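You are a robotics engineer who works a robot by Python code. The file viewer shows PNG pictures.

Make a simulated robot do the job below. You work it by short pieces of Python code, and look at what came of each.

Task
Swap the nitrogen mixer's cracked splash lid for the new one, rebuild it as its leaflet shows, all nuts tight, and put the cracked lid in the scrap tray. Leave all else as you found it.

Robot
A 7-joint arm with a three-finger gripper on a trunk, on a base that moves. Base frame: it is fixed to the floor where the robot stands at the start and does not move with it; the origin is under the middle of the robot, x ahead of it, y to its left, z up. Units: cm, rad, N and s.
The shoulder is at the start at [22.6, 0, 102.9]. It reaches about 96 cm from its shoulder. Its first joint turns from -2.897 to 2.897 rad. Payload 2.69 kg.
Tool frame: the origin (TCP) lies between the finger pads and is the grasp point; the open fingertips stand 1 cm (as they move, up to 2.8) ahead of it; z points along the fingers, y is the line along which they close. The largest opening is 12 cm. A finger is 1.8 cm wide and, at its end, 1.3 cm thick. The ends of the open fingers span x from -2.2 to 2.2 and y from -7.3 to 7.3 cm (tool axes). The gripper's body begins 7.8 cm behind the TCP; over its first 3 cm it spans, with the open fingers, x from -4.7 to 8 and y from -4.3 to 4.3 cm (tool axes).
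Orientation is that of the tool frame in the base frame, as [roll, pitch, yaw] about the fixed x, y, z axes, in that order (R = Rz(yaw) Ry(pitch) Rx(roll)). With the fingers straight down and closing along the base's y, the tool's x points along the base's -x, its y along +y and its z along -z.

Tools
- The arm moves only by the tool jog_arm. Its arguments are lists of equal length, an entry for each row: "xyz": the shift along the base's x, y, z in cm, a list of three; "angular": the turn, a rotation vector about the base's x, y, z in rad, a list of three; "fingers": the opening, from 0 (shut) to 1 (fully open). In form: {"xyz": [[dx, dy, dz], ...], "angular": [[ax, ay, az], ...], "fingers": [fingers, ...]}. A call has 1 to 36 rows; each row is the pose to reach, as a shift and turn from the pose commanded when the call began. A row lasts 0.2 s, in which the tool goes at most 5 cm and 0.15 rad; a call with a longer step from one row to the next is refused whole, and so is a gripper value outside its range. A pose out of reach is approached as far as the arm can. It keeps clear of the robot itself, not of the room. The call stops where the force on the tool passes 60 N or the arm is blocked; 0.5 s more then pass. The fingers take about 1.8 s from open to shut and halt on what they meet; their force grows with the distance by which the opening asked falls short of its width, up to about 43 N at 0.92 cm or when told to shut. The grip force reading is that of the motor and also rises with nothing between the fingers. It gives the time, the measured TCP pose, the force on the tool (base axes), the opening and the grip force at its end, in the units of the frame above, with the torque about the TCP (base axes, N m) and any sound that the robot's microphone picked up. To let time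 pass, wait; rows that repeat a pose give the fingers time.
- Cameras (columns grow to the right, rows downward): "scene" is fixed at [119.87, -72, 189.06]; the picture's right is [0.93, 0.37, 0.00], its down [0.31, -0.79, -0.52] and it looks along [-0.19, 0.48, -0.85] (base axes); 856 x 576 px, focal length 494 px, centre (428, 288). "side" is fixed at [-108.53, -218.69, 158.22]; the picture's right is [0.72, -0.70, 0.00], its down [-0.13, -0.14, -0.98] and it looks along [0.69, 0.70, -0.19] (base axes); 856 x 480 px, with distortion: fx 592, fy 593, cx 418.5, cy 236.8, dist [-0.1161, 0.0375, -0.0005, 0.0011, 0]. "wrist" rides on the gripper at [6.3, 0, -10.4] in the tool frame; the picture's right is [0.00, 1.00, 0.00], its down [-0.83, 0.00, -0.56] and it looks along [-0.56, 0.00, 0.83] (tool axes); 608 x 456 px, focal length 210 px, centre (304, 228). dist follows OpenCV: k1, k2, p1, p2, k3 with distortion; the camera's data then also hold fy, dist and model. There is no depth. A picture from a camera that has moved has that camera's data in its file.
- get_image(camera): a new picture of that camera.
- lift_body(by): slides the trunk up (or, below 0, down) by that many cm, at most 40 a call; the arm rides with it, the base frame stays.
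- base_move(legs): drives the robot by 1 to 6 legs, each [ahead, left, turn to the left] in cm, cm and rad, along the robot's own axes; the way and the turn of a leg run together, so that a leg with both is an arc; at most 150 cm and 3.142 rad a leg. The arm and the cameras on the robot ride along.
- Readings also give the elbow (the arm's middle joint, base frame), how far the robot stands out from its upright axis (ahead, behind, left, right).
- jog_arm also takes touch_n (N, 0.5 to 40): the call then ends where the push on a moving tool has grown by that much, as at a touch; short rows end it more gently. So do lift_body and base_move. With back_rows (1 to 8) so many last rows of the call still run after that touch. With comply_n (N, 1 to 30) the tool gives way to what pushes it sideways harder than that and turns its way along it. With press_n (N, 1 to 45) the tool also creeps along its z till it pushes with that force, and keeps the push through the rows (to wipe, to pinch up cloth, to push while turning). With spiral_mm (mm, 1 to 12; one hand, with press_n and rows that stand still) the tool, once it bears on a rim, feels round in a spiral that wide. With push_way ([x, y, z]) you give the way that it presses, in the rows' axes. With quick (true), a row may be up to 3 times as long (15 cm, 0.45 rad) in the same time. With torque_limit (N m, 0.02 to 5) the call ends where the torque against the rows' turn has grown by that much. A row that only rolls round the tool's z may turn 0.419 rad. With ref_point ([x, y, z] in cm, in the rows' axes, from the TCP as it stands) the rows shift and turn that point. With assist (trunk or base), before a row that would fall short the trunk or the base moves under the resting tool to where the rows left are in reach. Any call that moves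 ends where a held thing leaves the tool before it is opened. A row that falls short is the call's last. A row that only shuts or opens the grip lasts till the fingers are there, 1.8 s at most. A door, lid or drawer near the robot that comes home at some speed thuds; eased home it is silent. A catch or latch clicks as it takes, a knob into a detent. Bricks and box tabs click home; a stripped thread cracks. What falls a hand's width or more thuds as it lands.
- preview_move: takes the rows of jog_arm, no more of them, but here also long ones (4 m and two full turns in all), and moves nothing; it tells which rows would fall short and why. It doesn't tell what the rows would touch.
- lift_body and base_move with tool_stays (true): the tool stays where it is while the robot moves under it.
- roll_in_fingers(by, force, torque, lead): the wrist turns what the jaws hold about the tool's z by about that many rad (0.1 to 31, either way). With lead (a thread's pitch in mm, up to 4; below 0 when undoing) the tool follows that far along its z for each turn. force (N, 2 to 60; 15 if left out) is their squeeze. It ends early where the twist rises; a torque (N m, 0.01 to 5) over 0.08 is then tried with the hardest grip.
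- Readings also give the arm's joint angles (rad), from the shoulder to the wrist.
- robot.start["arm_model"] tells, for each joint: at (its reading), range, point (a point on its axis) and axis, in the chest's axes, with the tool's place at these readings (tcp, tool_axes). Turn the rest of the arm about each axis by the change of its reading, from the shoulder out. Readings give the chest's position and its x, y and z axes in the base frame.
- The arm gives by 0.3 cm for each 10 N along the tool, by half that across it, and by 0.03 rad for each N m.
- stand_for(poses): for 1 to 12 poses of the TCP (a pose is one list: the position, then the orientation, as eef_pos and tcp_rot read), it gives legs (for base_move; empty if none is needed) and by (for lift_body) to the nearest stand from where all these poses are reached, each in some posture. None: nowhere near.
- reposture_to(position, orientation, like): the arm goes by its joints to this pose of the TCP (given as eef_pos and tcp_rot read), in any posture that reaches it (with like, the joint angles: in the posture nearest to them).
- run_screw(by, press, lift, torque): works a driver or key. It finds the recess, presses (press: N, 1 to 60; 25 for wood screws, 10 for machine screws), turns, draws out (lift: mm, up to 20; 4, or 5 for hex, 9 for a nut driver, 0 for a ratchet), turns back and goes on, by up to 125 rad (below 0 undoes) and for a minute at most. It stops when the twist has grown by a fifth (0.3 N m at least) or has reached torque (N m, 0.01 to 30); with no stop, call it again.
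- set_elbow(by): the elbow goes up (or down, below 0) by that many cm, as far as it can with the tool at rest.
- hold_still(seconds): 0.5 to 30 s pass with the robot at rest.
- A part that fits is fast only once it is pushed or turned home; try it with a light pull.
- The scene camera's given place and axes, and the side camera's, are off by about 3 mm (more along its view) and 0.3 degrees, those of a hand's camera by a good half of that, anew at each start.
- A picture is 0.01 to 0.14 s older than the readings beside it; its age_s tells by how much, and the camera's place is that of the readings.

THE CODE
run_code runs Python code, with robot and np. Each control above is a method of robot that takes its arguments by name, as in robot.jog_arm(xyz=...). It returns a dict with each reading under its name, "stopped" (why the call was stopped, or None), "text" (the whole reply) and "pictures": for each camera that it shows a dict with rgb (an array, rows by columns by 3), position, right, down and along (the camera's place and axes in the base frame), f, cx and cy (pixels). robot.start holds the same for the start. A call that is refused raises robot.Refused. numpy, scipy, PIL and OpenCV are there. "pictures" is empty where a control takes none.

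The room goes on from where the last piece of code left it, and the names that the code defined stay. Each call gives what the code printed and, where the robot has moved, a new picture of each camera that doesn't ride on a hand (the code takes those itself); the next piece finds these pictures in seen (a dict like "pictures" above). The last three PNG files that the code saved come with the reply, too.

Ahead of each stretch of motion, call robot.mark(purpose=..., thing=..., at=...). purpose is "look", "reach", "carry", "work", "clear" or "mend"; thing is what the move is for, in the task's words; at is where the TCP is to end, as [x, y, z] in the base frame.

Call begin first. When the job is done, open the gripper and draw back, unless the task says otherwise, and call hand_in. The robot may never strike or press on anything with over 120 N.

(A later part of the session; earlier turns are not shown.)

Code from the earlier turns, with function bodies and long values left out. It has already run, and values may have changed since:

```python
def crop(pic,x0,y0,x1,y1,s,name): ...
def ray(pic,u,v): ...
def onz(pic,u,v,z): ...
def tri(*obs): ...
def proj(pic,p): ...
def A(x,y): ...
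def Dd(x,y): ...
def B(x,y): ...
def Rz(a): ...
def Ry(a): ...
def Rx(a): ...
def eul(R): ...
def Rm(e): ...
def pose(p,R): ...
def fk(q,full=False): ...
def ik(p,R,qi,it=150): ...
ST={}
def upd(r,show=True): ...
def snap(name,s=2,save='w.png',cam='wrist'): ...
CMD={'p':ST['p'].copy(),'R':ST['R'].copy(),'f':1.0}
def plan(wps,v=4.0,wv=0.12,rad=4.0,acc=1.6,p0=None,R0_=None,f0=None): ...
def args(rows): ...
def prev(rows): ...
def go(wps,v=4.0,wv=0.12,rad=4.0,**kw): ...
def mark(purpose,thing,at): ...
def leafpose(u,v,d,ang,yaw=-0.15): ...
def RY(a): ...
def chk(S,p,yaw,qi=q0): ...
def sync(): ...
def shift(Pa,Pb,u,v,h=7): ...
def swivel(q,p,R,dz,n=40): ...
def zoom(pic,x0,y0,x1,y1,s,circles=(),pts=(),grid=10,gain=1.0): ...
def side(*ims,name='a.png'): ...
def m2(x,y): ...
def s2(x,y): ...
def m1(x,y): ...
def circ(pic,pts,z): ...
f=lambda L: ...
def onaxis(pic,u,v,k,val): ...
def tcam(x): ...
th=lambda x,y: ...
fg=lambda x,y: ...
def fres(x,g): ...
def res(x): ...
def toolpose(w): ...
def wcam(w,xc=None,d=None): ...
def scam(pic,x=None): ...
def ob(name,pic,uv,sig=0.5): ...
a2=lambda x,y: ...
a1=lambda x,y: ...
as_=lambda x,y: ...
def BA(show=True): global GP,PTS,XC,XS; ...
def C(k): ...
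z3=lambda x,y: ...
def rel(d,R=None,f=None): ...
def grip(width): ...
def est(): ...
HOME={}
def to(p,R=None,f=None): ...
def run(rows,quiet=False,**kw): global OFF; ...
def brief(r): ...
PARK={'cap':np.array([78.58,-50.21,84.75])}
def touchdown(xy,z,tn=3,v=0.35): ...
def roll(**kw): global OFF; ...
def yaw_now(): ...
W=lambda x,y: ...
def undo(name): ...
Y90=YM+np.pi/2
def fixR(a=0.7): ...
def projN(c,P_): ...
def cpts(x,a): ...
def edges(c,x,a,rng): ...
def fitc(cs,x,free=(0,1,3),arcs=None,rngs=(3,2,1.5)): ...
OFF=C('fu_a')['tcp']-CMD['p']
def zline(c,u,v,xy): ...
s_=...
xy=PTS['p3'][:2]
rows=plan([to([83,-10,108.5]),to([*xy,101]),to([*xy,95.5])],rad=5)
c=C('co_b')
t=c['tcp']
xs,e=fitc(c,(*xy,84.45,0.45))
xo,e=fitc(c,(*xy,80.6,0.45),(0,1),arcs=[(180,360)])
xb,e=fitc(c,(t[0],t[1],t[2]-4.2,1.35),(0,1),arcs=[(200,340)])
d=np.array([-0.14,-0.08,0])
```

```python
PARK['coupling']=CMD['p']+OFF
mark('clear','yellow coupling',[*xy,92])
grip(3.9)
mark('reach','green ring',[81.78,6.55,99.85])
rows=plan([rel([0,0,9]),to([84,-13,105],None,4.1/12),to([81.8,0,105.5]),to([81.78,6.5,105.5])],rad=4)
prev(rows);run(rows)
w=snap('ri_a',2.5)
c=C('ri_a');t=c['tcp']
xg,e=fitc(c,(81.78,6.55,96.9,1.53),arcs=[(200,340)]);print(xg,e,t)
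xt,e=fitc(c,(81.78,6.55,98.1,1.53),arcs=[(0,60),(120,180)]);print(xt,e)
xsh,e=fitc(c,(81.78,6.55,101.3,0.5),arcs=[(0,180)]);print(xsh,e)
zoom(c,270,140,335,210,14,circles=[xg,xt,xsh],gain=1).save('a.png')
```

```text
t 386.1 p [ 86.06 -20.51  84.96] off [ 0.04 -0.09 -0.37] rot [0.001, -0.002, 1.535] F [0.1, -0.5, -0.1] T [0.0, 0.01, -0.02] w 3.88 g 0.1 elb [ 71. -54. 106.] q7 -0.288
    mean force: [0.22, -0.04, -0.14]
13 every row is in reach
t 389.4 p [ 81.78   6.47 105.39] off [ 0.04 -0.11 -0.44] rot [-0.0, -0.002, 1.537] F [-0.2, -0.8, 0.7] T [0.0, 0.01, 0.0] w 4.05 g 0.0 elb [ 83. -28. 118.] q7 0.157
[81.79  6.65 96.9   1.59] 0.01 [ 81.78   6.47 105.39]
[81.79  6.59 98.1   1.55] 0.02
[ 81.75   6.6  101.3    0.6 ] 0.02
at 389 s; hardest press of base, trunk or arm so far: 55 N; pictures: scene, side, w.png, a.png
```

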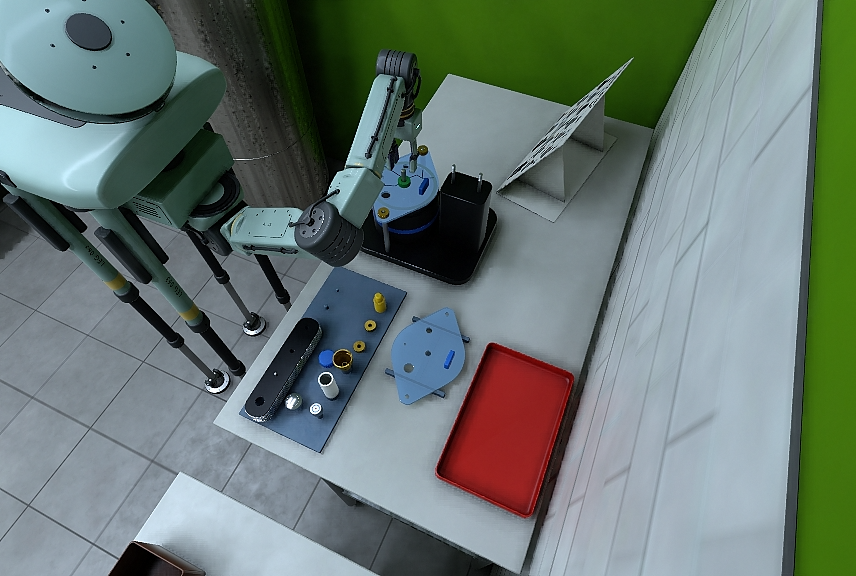

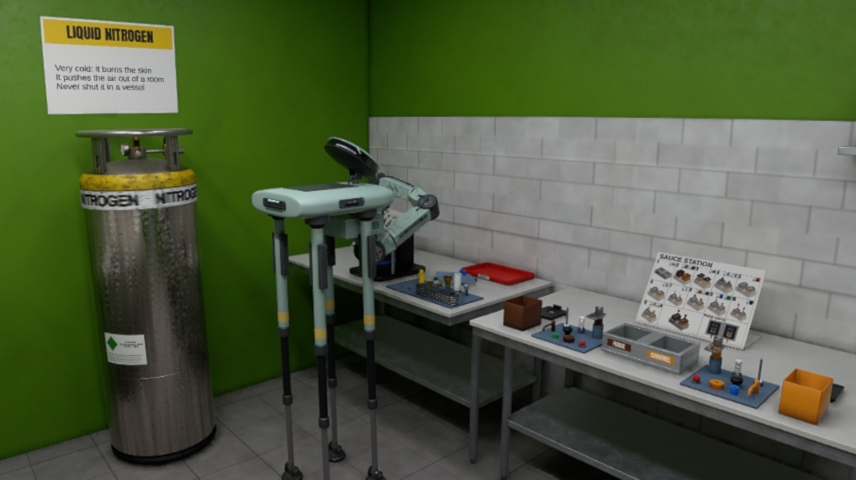

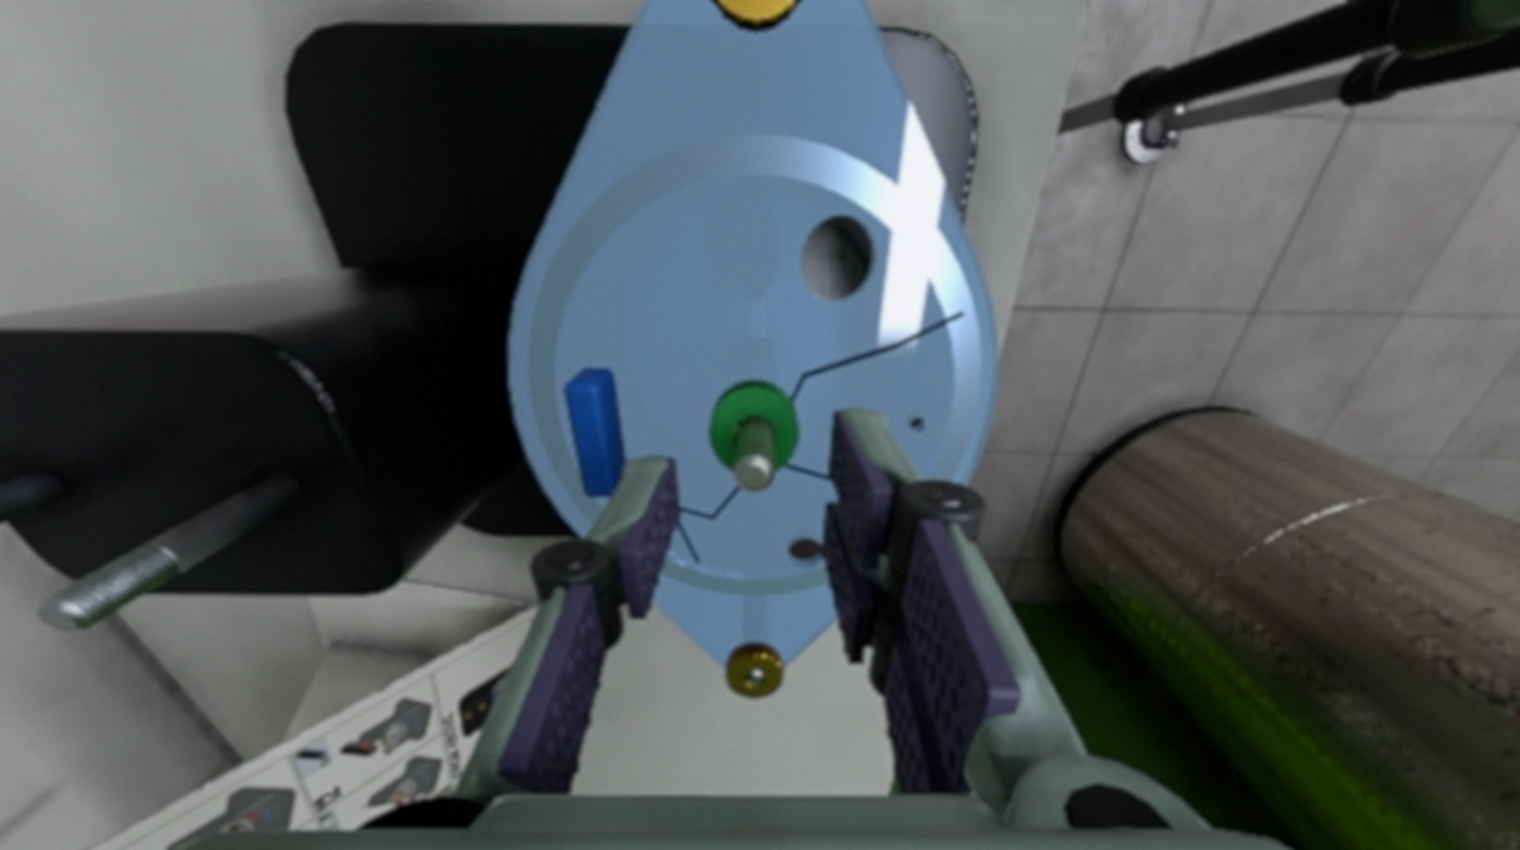

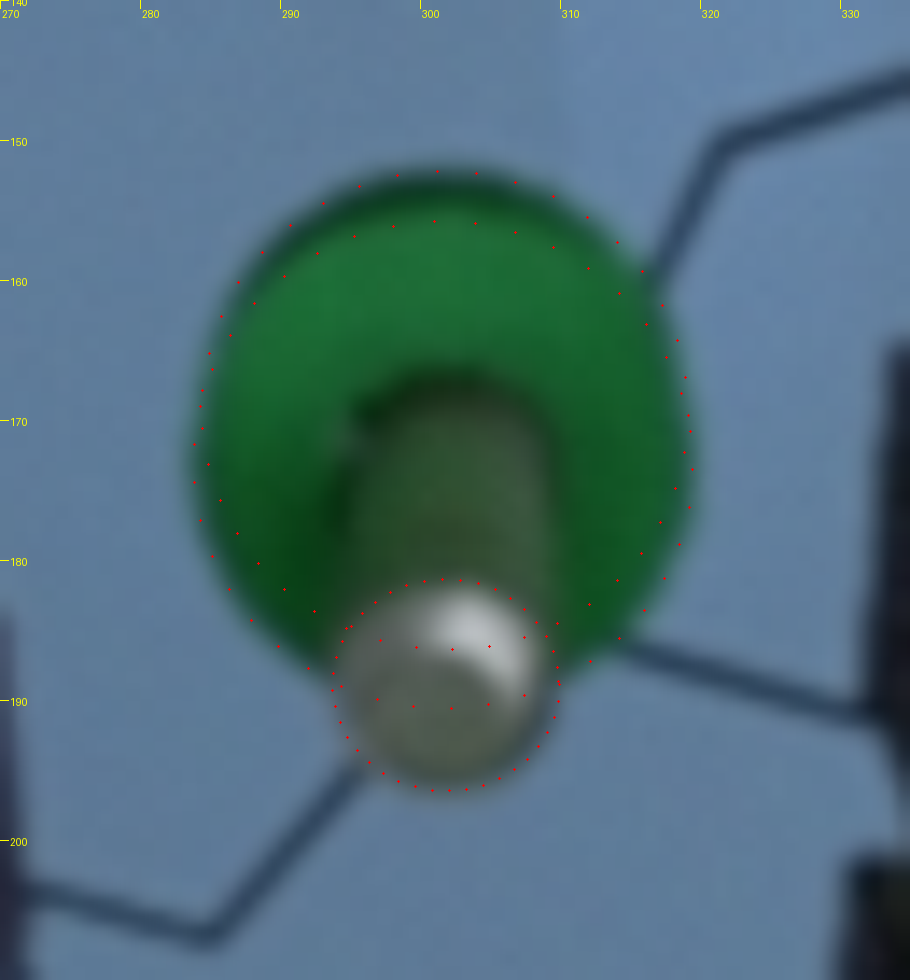

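```python
OFF=C('ri_a')['tcp']-CMD['p']
go([to([81.78,6.57,103]),to([81.78,6.57,99.83],None,3.9/12)],v=2.5,rad=1)
grip(2.25)
w=snap('ri_g',2.5);HOME['ring']=(ST['pm'].copy(),ST['Rm'].copy())
if 2.6<ST['w']<3.3:
    mark('work','green ring',ST['pm']+[0,0,6.5])
    go([rel([0,0,6.5])],v=1,touch_n=20)
    w=snap('ri_up',2.5,'a.png')
    s_=robot.get_image(camera='scene')['pictures']['scene'];zoom(s_,360,120,455,220,10,gain=1.5).save('b.png')
```

```text
t 390.8 p [ 81.83   6.62 100.03] off [ 0.04 -0.12 -0.47] rot [0.001, -0.0, 1.542] F [-0.7, 1.0, 2.6] T [0.0, -0.05, 0.02] w 3.95 g 0.2 elb [ 84. -29. 116.] q7 0.185
t 391.8 p [ 81.81   6.59 100.03] off [ 0.04 -0.12 -0.47] rot [-0.001, 0.0, 1.537] F [-0.1, -0.4, 3.6] T [-0.02, 0.01, 0.0] w 3.12 g 32.9 elb [ 84. -29. 116.] q7 0.187
    mean force: [-0.4, 0.29, 2.67]
t 395.8 p [ 81.77   6.56 106.37] off [ 0.03 -0.12 -0.46] rot [-0.001, 0.0, 1.537] F [-0.2, 0.0, 0.2] T [0.0, 0.01, 0.0] w 3.12 g 32.9 elb [ 83. -28. 119.] q7 0.152
at 396 s; hardest press of base, trunk or arm so far: 55 N; pictures: scene, side, w.png, a.png, b.png
```

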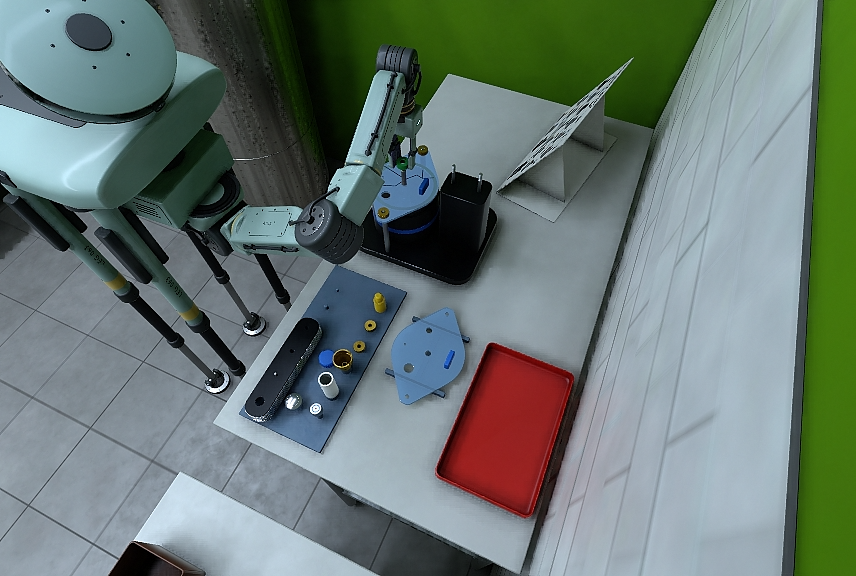

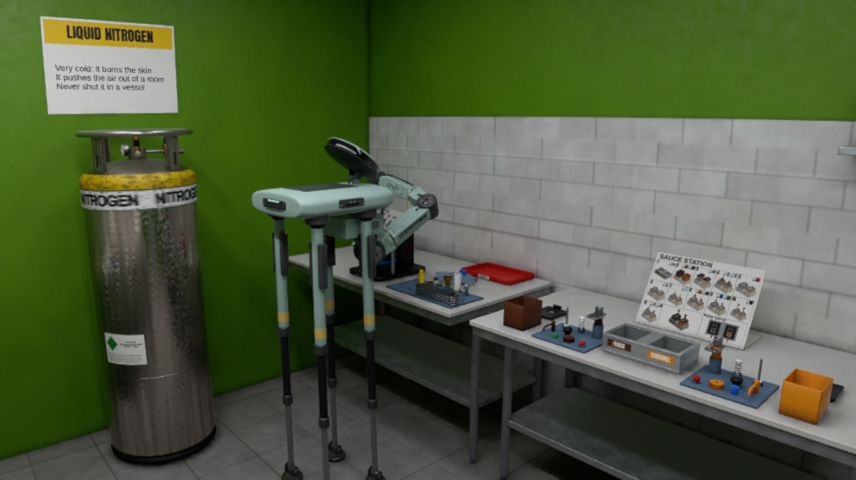

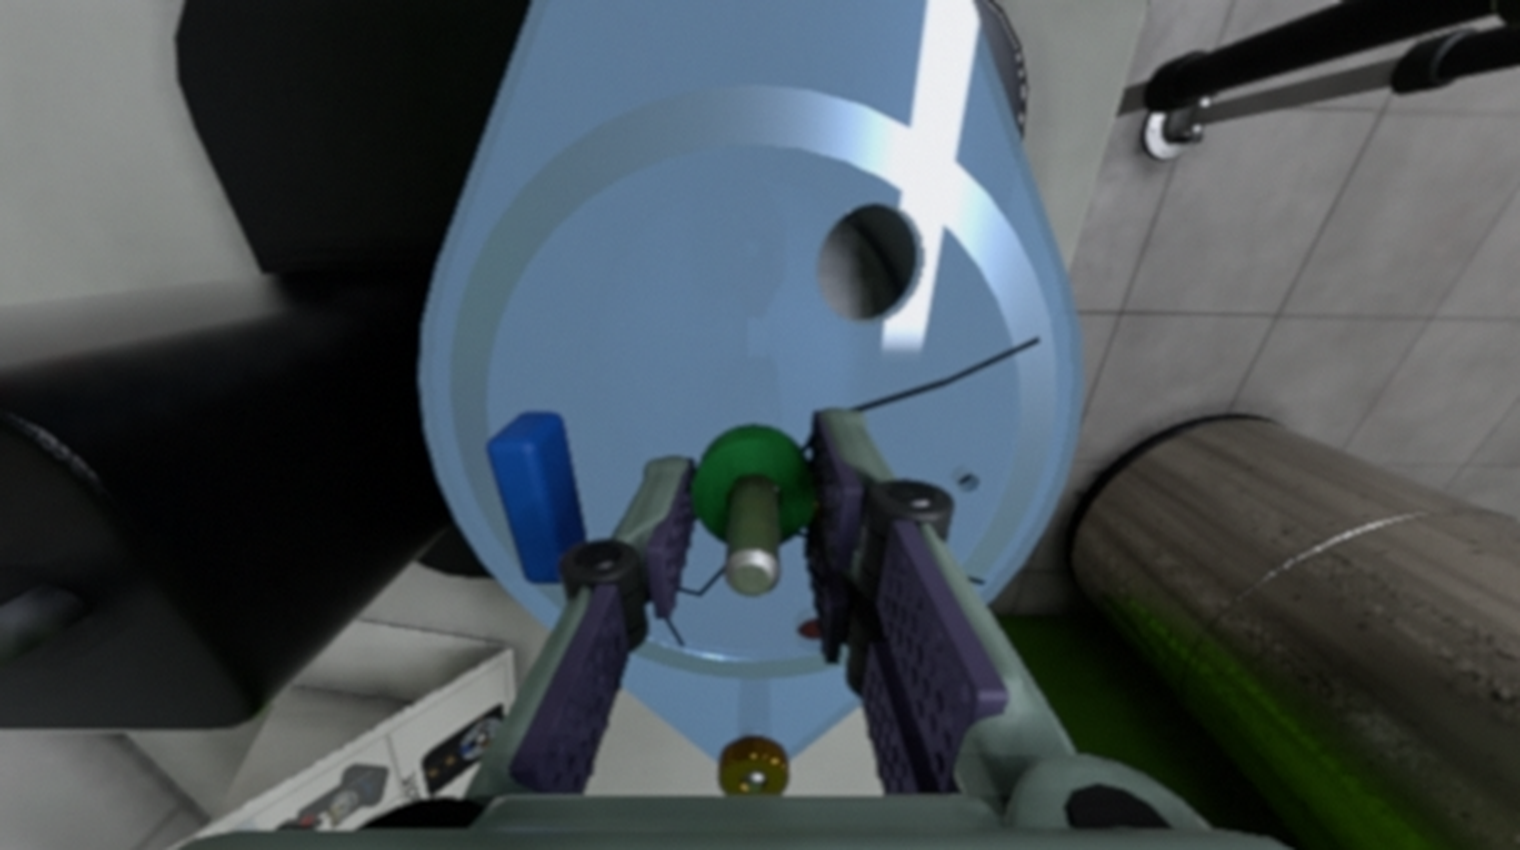

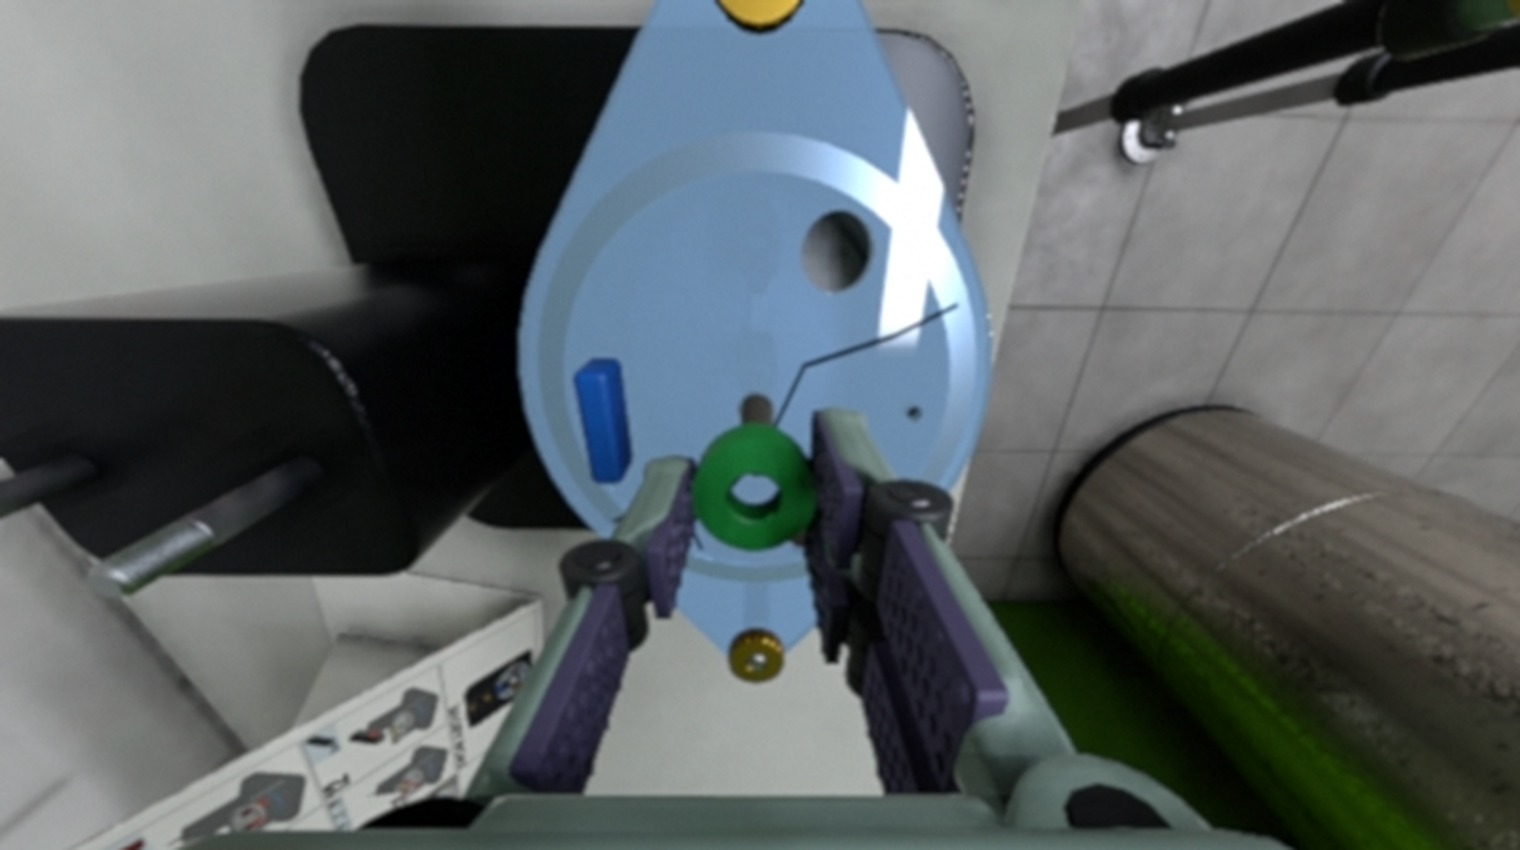

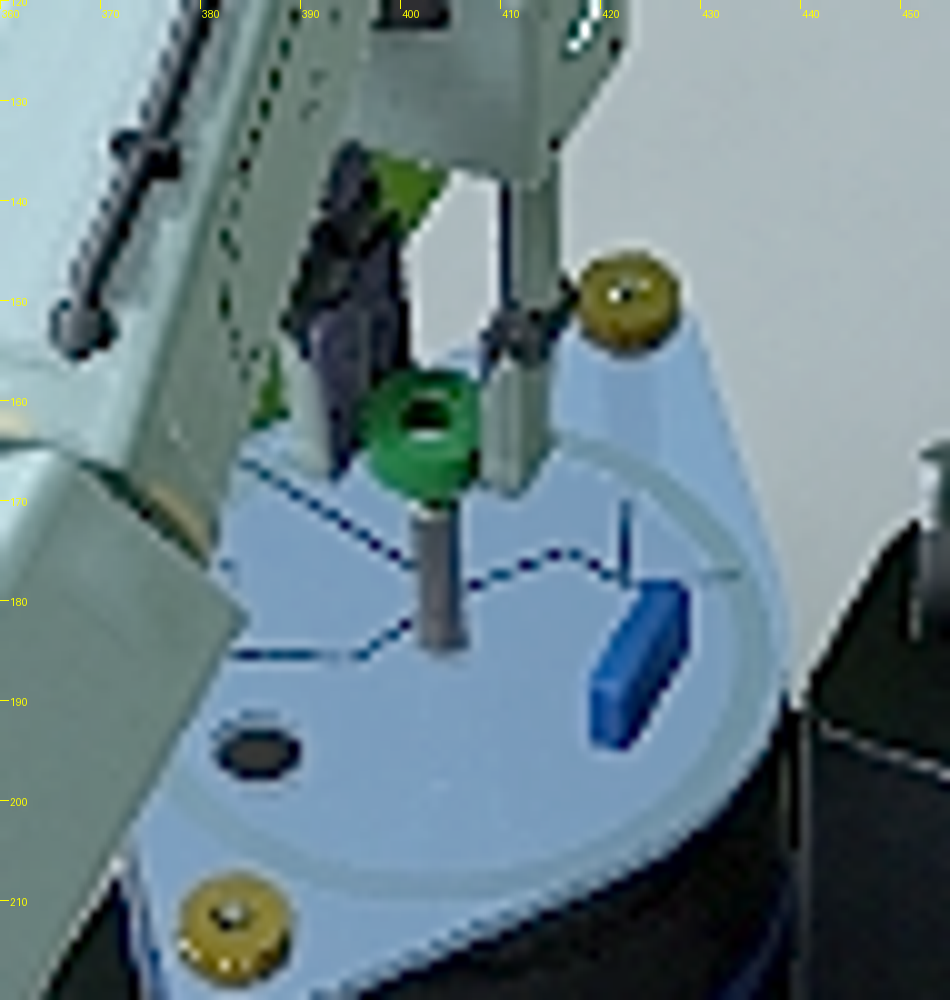

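```python
xy=[80.5,-17.0]
mark('carry','green ring',[*xy,83.6])
rows=plan([to([80.5,-15,105]),to([*xy,92]),to([*xy,84.5])],rad=6);prev(rows);run(rows)
touchdown(xy,82.9)
PARK['ring']=CMD['p']+OFF
w=snap('ri_p',2.5)
```

```text
13 every row is in reach
t 398.8 p [ 80.56 -17.04  84.46] off [ 0.07 -0.15 -0.49] rot [-0.001, 0.0, 1.537] F [0.3, -0.6, 0.3] T [0.0, -0.02, -0.02] w 3.12 g 32.5 elb [ 73. -52. 108.] q7 -0.093
t 400.4 p [ 80.45 -17.04  83.63] off [ 0.07 -0.15 -0.49] rot [-0.001, 0.0, 1.537] F [-0.4, -0.5, 0.8] T [0.01, 0.0, -0.05] w 3.12 g 32.5 elb [ 73. -52. 107.] q7 -0.089
    stopped in row 6: the force on the tool changed by as much as was asked; the commanded pose now lies on the row's line, as far along as the tool got
at 400 s; hardest press of base, trunk or arm so far: 55 N; pictures: scene, side, w.png
```

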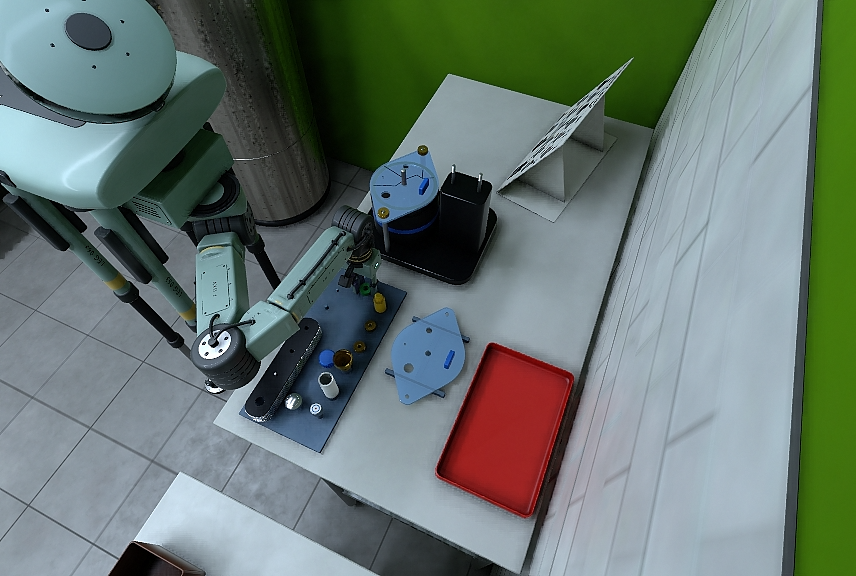

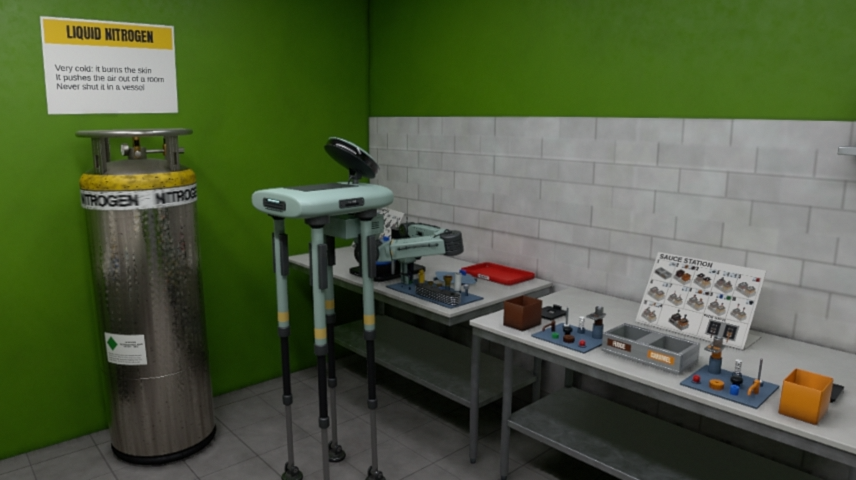

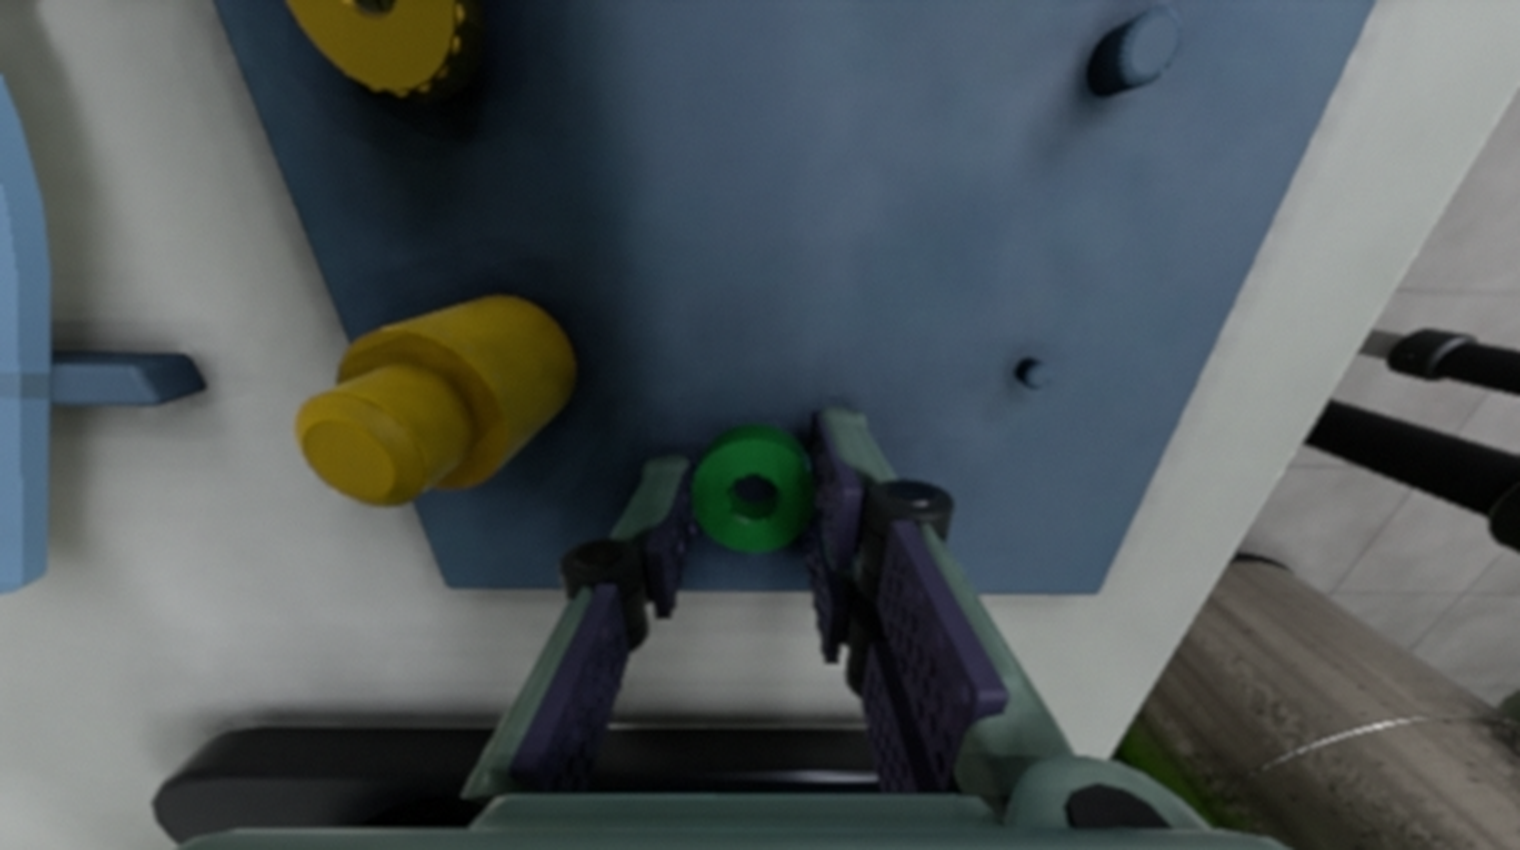

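```python
ks=['m2','m3','cap_g','knob_a','knob_g','hd_a','tu_a','tu_g','tu_up']
xC,e=fitc([C(k) for k in ks],(81.43,-4.94,98.45,1.38),(0,1,2,3));print('nutC',xC,e)
ks=['m2','m3','cap_g','knob_a','knob_g','hd_a','fu_a','fu_g','ri_a']
xD,e=fitc([C(k) for k in ks],(82.2,18.05,98.4,1.38),(0,1,2,3));print('nutD',xD,e)
mark('clear','green ring',[*xy,90])
grip(4.0)
mark('reach','right lid nut',[81.43,-4.94,100.2])
rows=plan([rel([0,0,9]),to([81,-15,103.5],RY(Y90-0.3),3.7/12),to([81.43,-4.94,103.5],RY(Y90-0.5))],rad=4)
prev(rows);run(rows)
w=snap('nC_a',2.5)
c=C('nC_a');t=c['tcp']
xn,e=fitc(c,(81.43,-4.94,98.45,1.38),arcs=[(-30,150)]);print(xn,e,t)
xh,e=fitc(c,(81.43,-4.94,98.45,0.45));print(xh,e)
zoom(c,275,155,330,210,16,circles=[xn,xh],gain=1.3).save('a.png')
```

```text
nutC [81.43 -4.94 98.39  1.35] 0.33
nutD [82.24 18.02 98.34  1.36] 0.35
t 401.1 p [ 80.45 -17.05  83.63] off [ 0.05 -0.16 -0.49] rot [-0.001, 0.0, 1.537] F [0.1, 0.4, -0.6] T [-0.03, -0.01, 0.02] w 4.0 g 0.1 elb [ 73. -52. 107.] q7 -0.089
    mean force: [0.04, 0.14, 0.07]
10 every row is in reach
t 403.5 p [ 81.33  -4.85 103.45] off [-0.02 -0.1  -0.52] rot [0.004, -0.005, 1.039] F [-0.6, 0.4, -0.6] T [-0.01, -0.04, -0.01] w 3.72 g 0.1 elb [ 79. -40. 118.] q7 0.55
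[81.26 -4.83 98.45  1.31] 0.02 [ 81.33  -4.85 103.45]
[81.23 -4.88 98.45  0.41] 0.08
at 403 s; hardest press of base, trunk or arm so far: 55 N; pictures: scene, side, w.png, a.png
```

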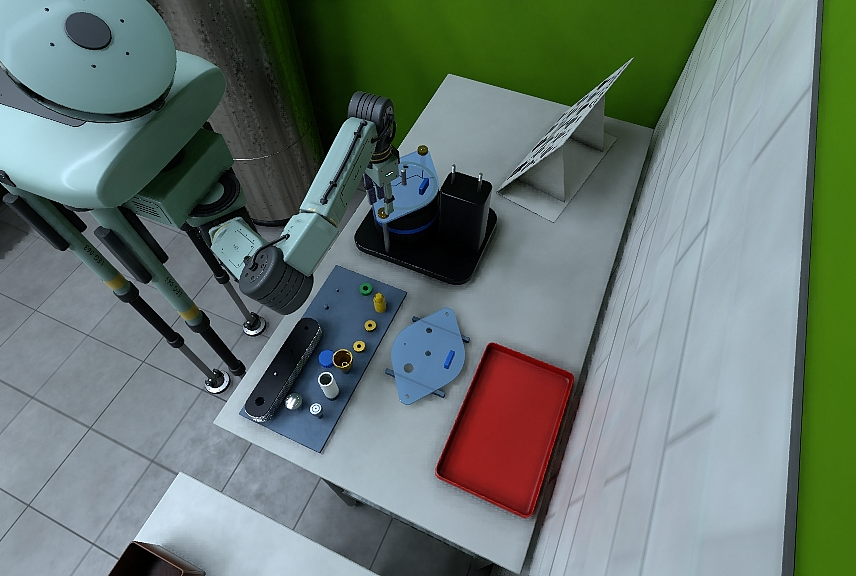

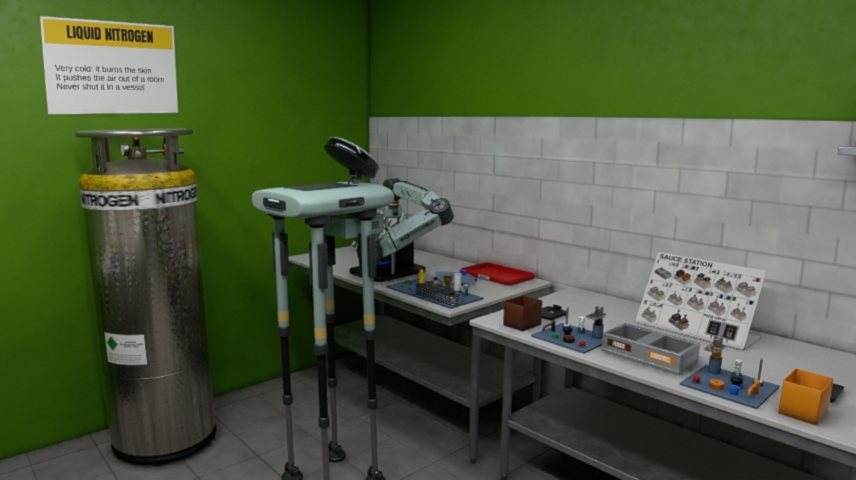

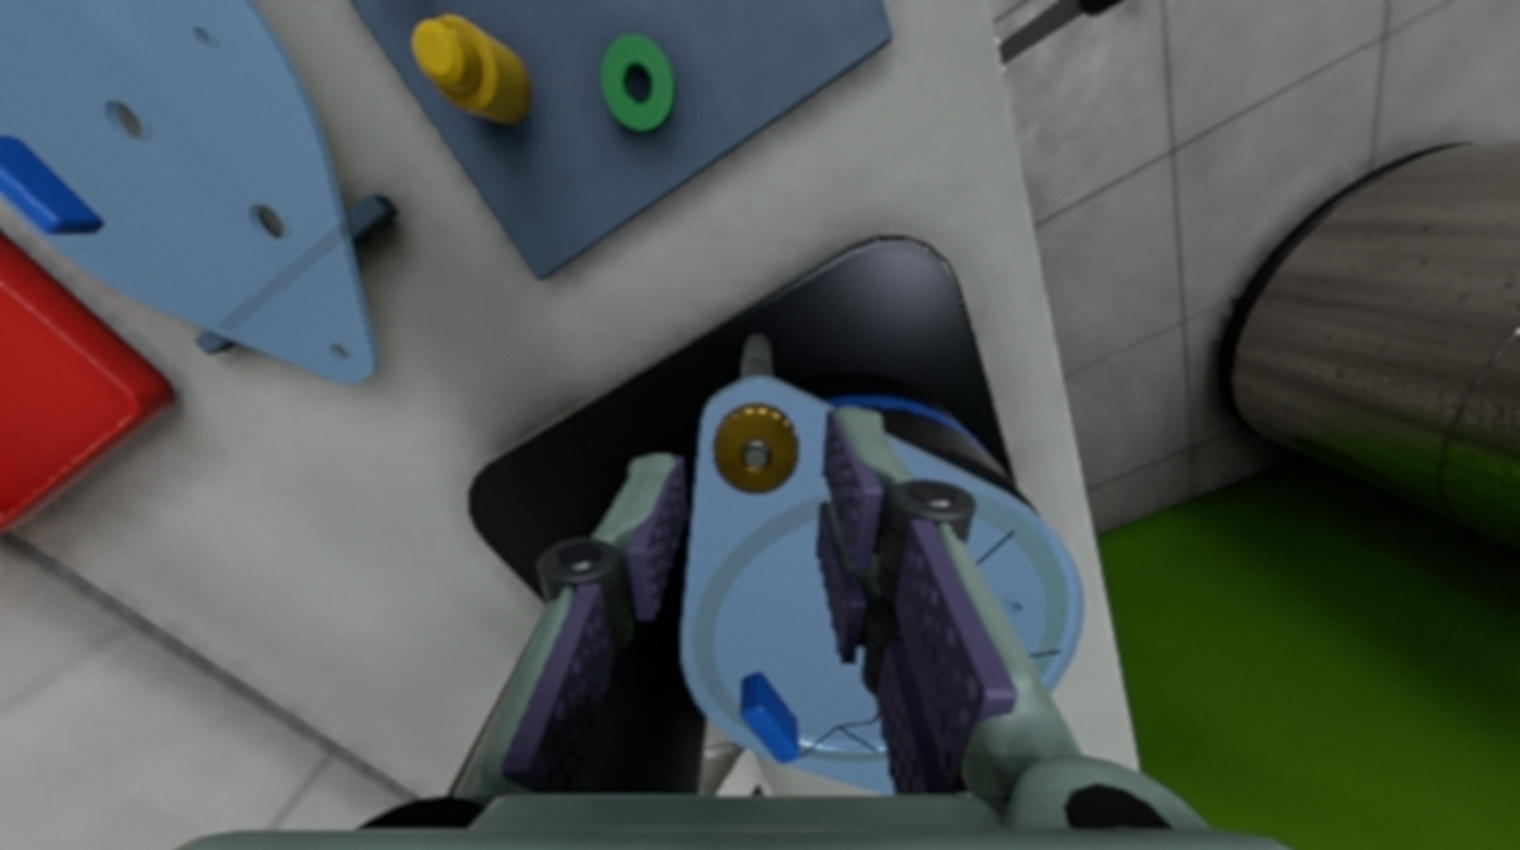

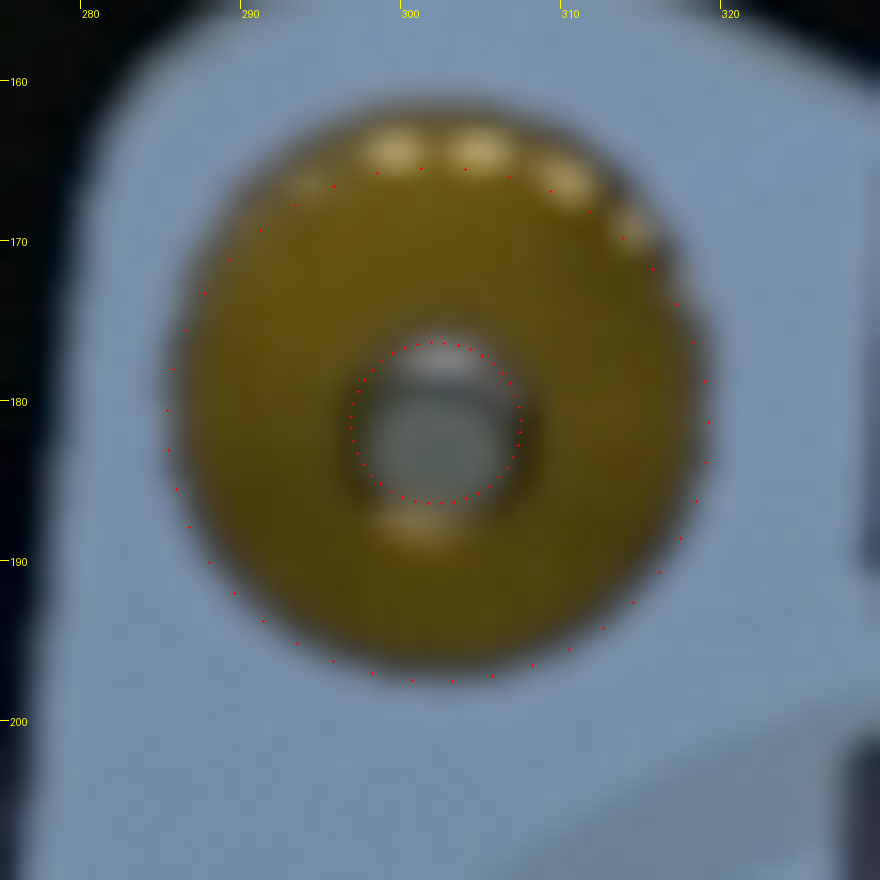

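```python
fixR(0.7)
go([rel([-0.07,-0.02,-3.3],RY(Y90-0.5),3.6/12)],v=2)
snap('nC_0',save=None)
mark('work','right lid nut',ST['pm'])
r=undo('nC')
w=snap('nC_3',2.5)
```

```text
t 404.7 p [ 81.38  -5.05 100.29] off [ 0.01 -0.16 -0.48] rot [0.004, -0.007, 1.041] F [1.0, 0.1, -1.2] T [-0.01, 0.0, -0.02] w 3.72 g 0.1 elb [ 80. -41. 116.] q7 0.569
t 477.4 p [ 81.39  -5.01 100.63] off [ 0.01 -0.16 -0.48] rot [0.001, 0.0, -1.918] F [-0.2, -0.5, -0.2] T [-0.01, 0.0, 0.02] w 3.94 g 0.0 elb [ 84. -37. 108.] q7 -2.599
    mean force: [-0.15, -0.09, -0.09]
    fingers rolled: -19.024
    strokes: 7
total 19.024
t 517.6 p [ 81.41  -4.9  101.28] off [ 0.01 -0.16 -0.48] rot [0.004, -0.001, -1.916] F [-0.3, -0.9, -1.1] T [-0.02, 0.01, 0.02] w 2.52 g 42.7 elb [ 83. -38. 111.] q7 -2.651
    fingers rolled: -9.425
    strokes: 4
    stopped: it has come off its thread and is still held
total 28.449
at 518 s; hardest press of base, trunk or arm so far: 55 N; pictures: scene, side, w.png
```

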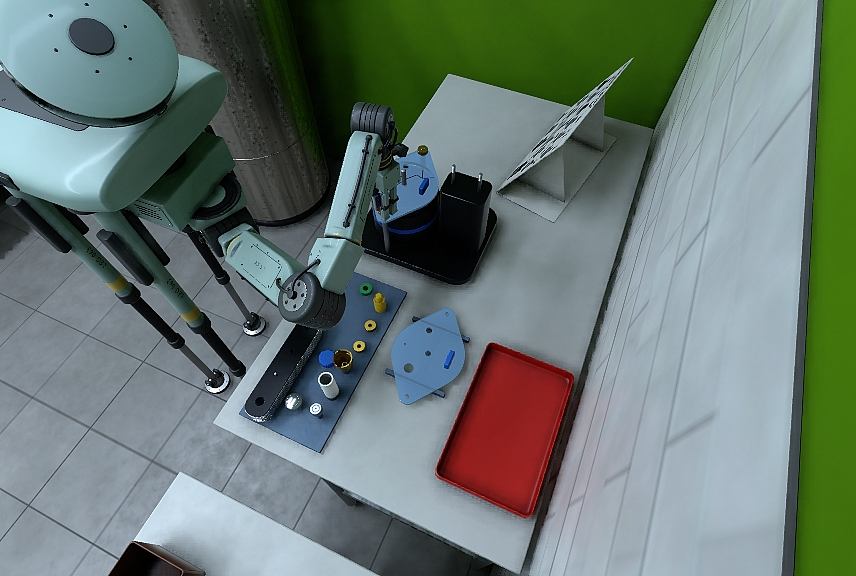

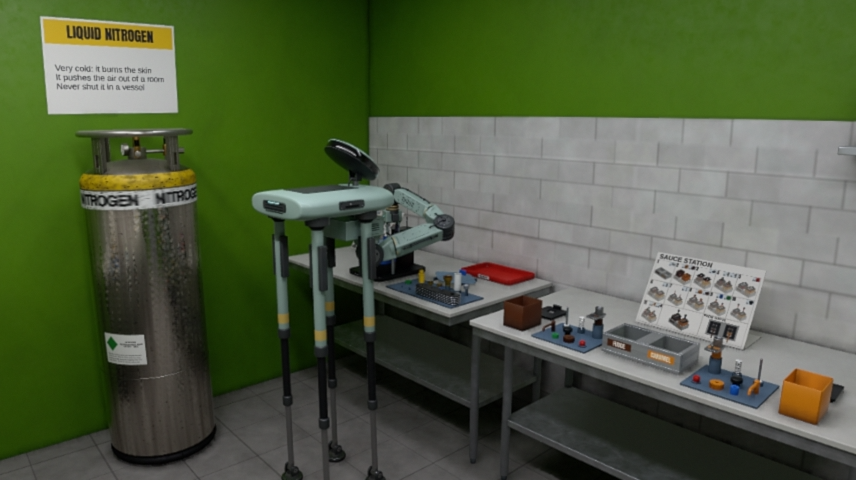

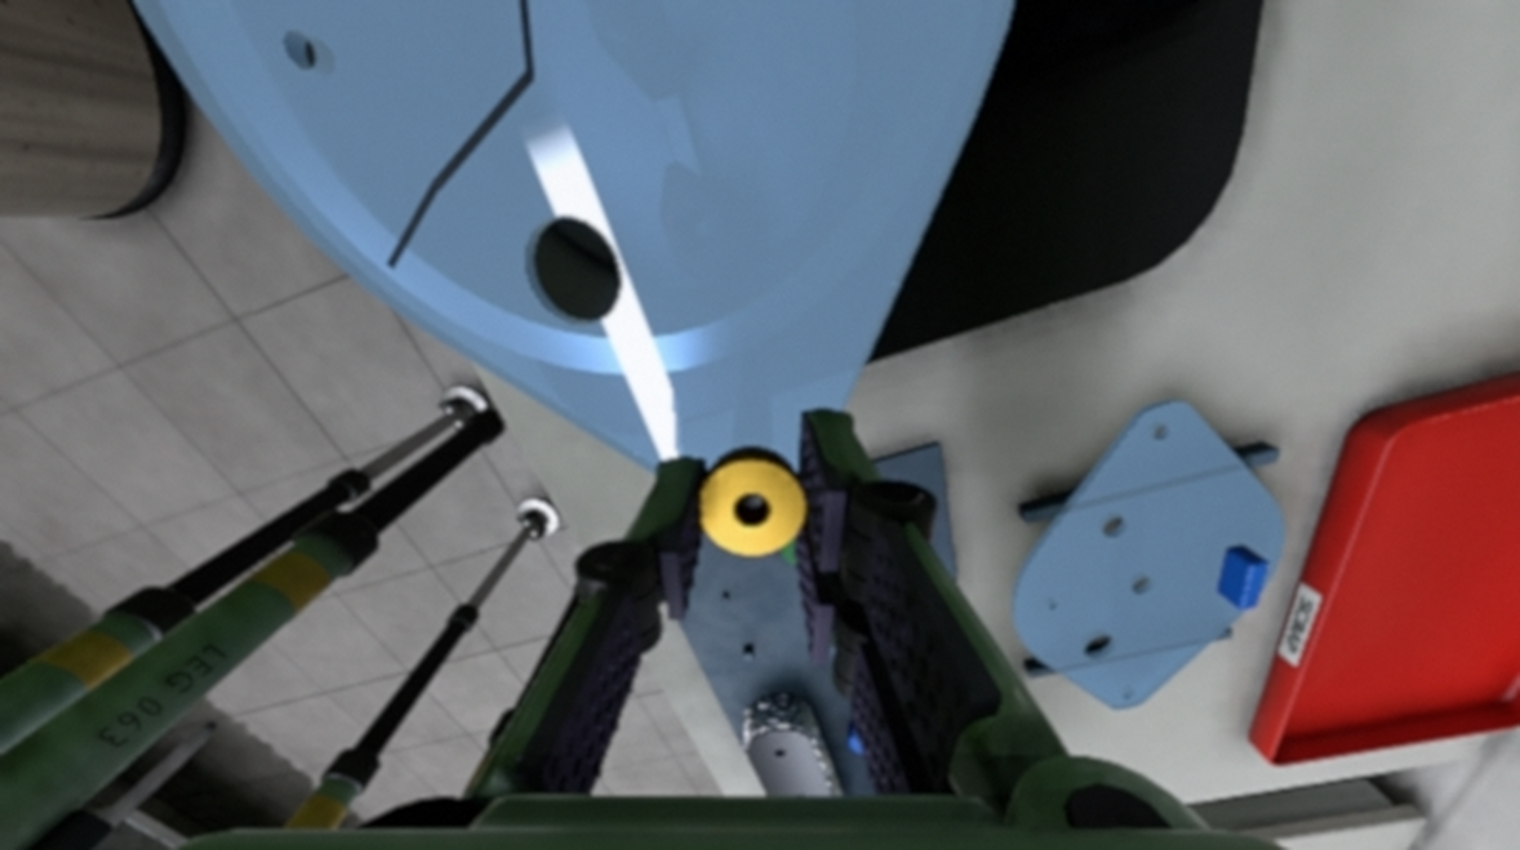

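```python
print(r['trunk travel left (down, up)'],r['chest position'])
xy=[80.3,-30.3]
mark('carry','right lid nut',[*xy,83.9])
go([rel([0,0,1.8])],v=1,touch_n=10)
rows=plan([to([81,-17,103],RY(3.2)),to([*xy,93],RY(Y90)),to([*xy,84.7])],rad=5,wv=0.14);prev(rows)
if not ST['r']['stopped']:
    run(rows)
    touchdown(xy,83.0)
    PARK['nC']=CMD['p']+OFF
w=snap('nC_p',2.5)
print(ST['r']['trunk travel left (down, up)'])
```

```text
[-59.1, 2.2] [41.22, -23.83, 101.32]
t 519.0 p [ 81.42  -4.96 103.11] off [ 0.02 -0.18 -0.47] rot [0.004, -0.001, -1.916] F [-0.1, -0.5, -0.1] T [0.01, 0.0, -0.01] w 2.52 g 42.4 elb [ 82. -38. 113.] q7 -2.691
25 every row is in reach
t 524.5 p [ 80.24 -30.3   84.78] off [-0.02 -0.18 -0.41] rot [0.001, -0.005, 1.546] F [0.0, -0.2, -0.9] T [0.0, 0.01, 0.02] w 2.52 g 42.9 elb [ 57. -58. 112.] q7 -0.579
t 526.1 p [ 80.3  -30.26  83.88] off [-0.02 -0.18 -0.41] rot [0.003, -0.004, 1.546] F [-0.4, -0.4, 0.6] T [-0.07, 0.02, 0.0] w 2.52 g 42.5 elb [ 57. -58. 111.] q7 -0.571
    stopped in row 6: the force on the tool changed by as much as was asked; the commanded pose now lies on the row's line, as far along as the tool got
[-59.1, 2.2]
at 526 s; hardest press of base, trunk or arm so far: 55 N; pictures: scene, side, w.png
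```

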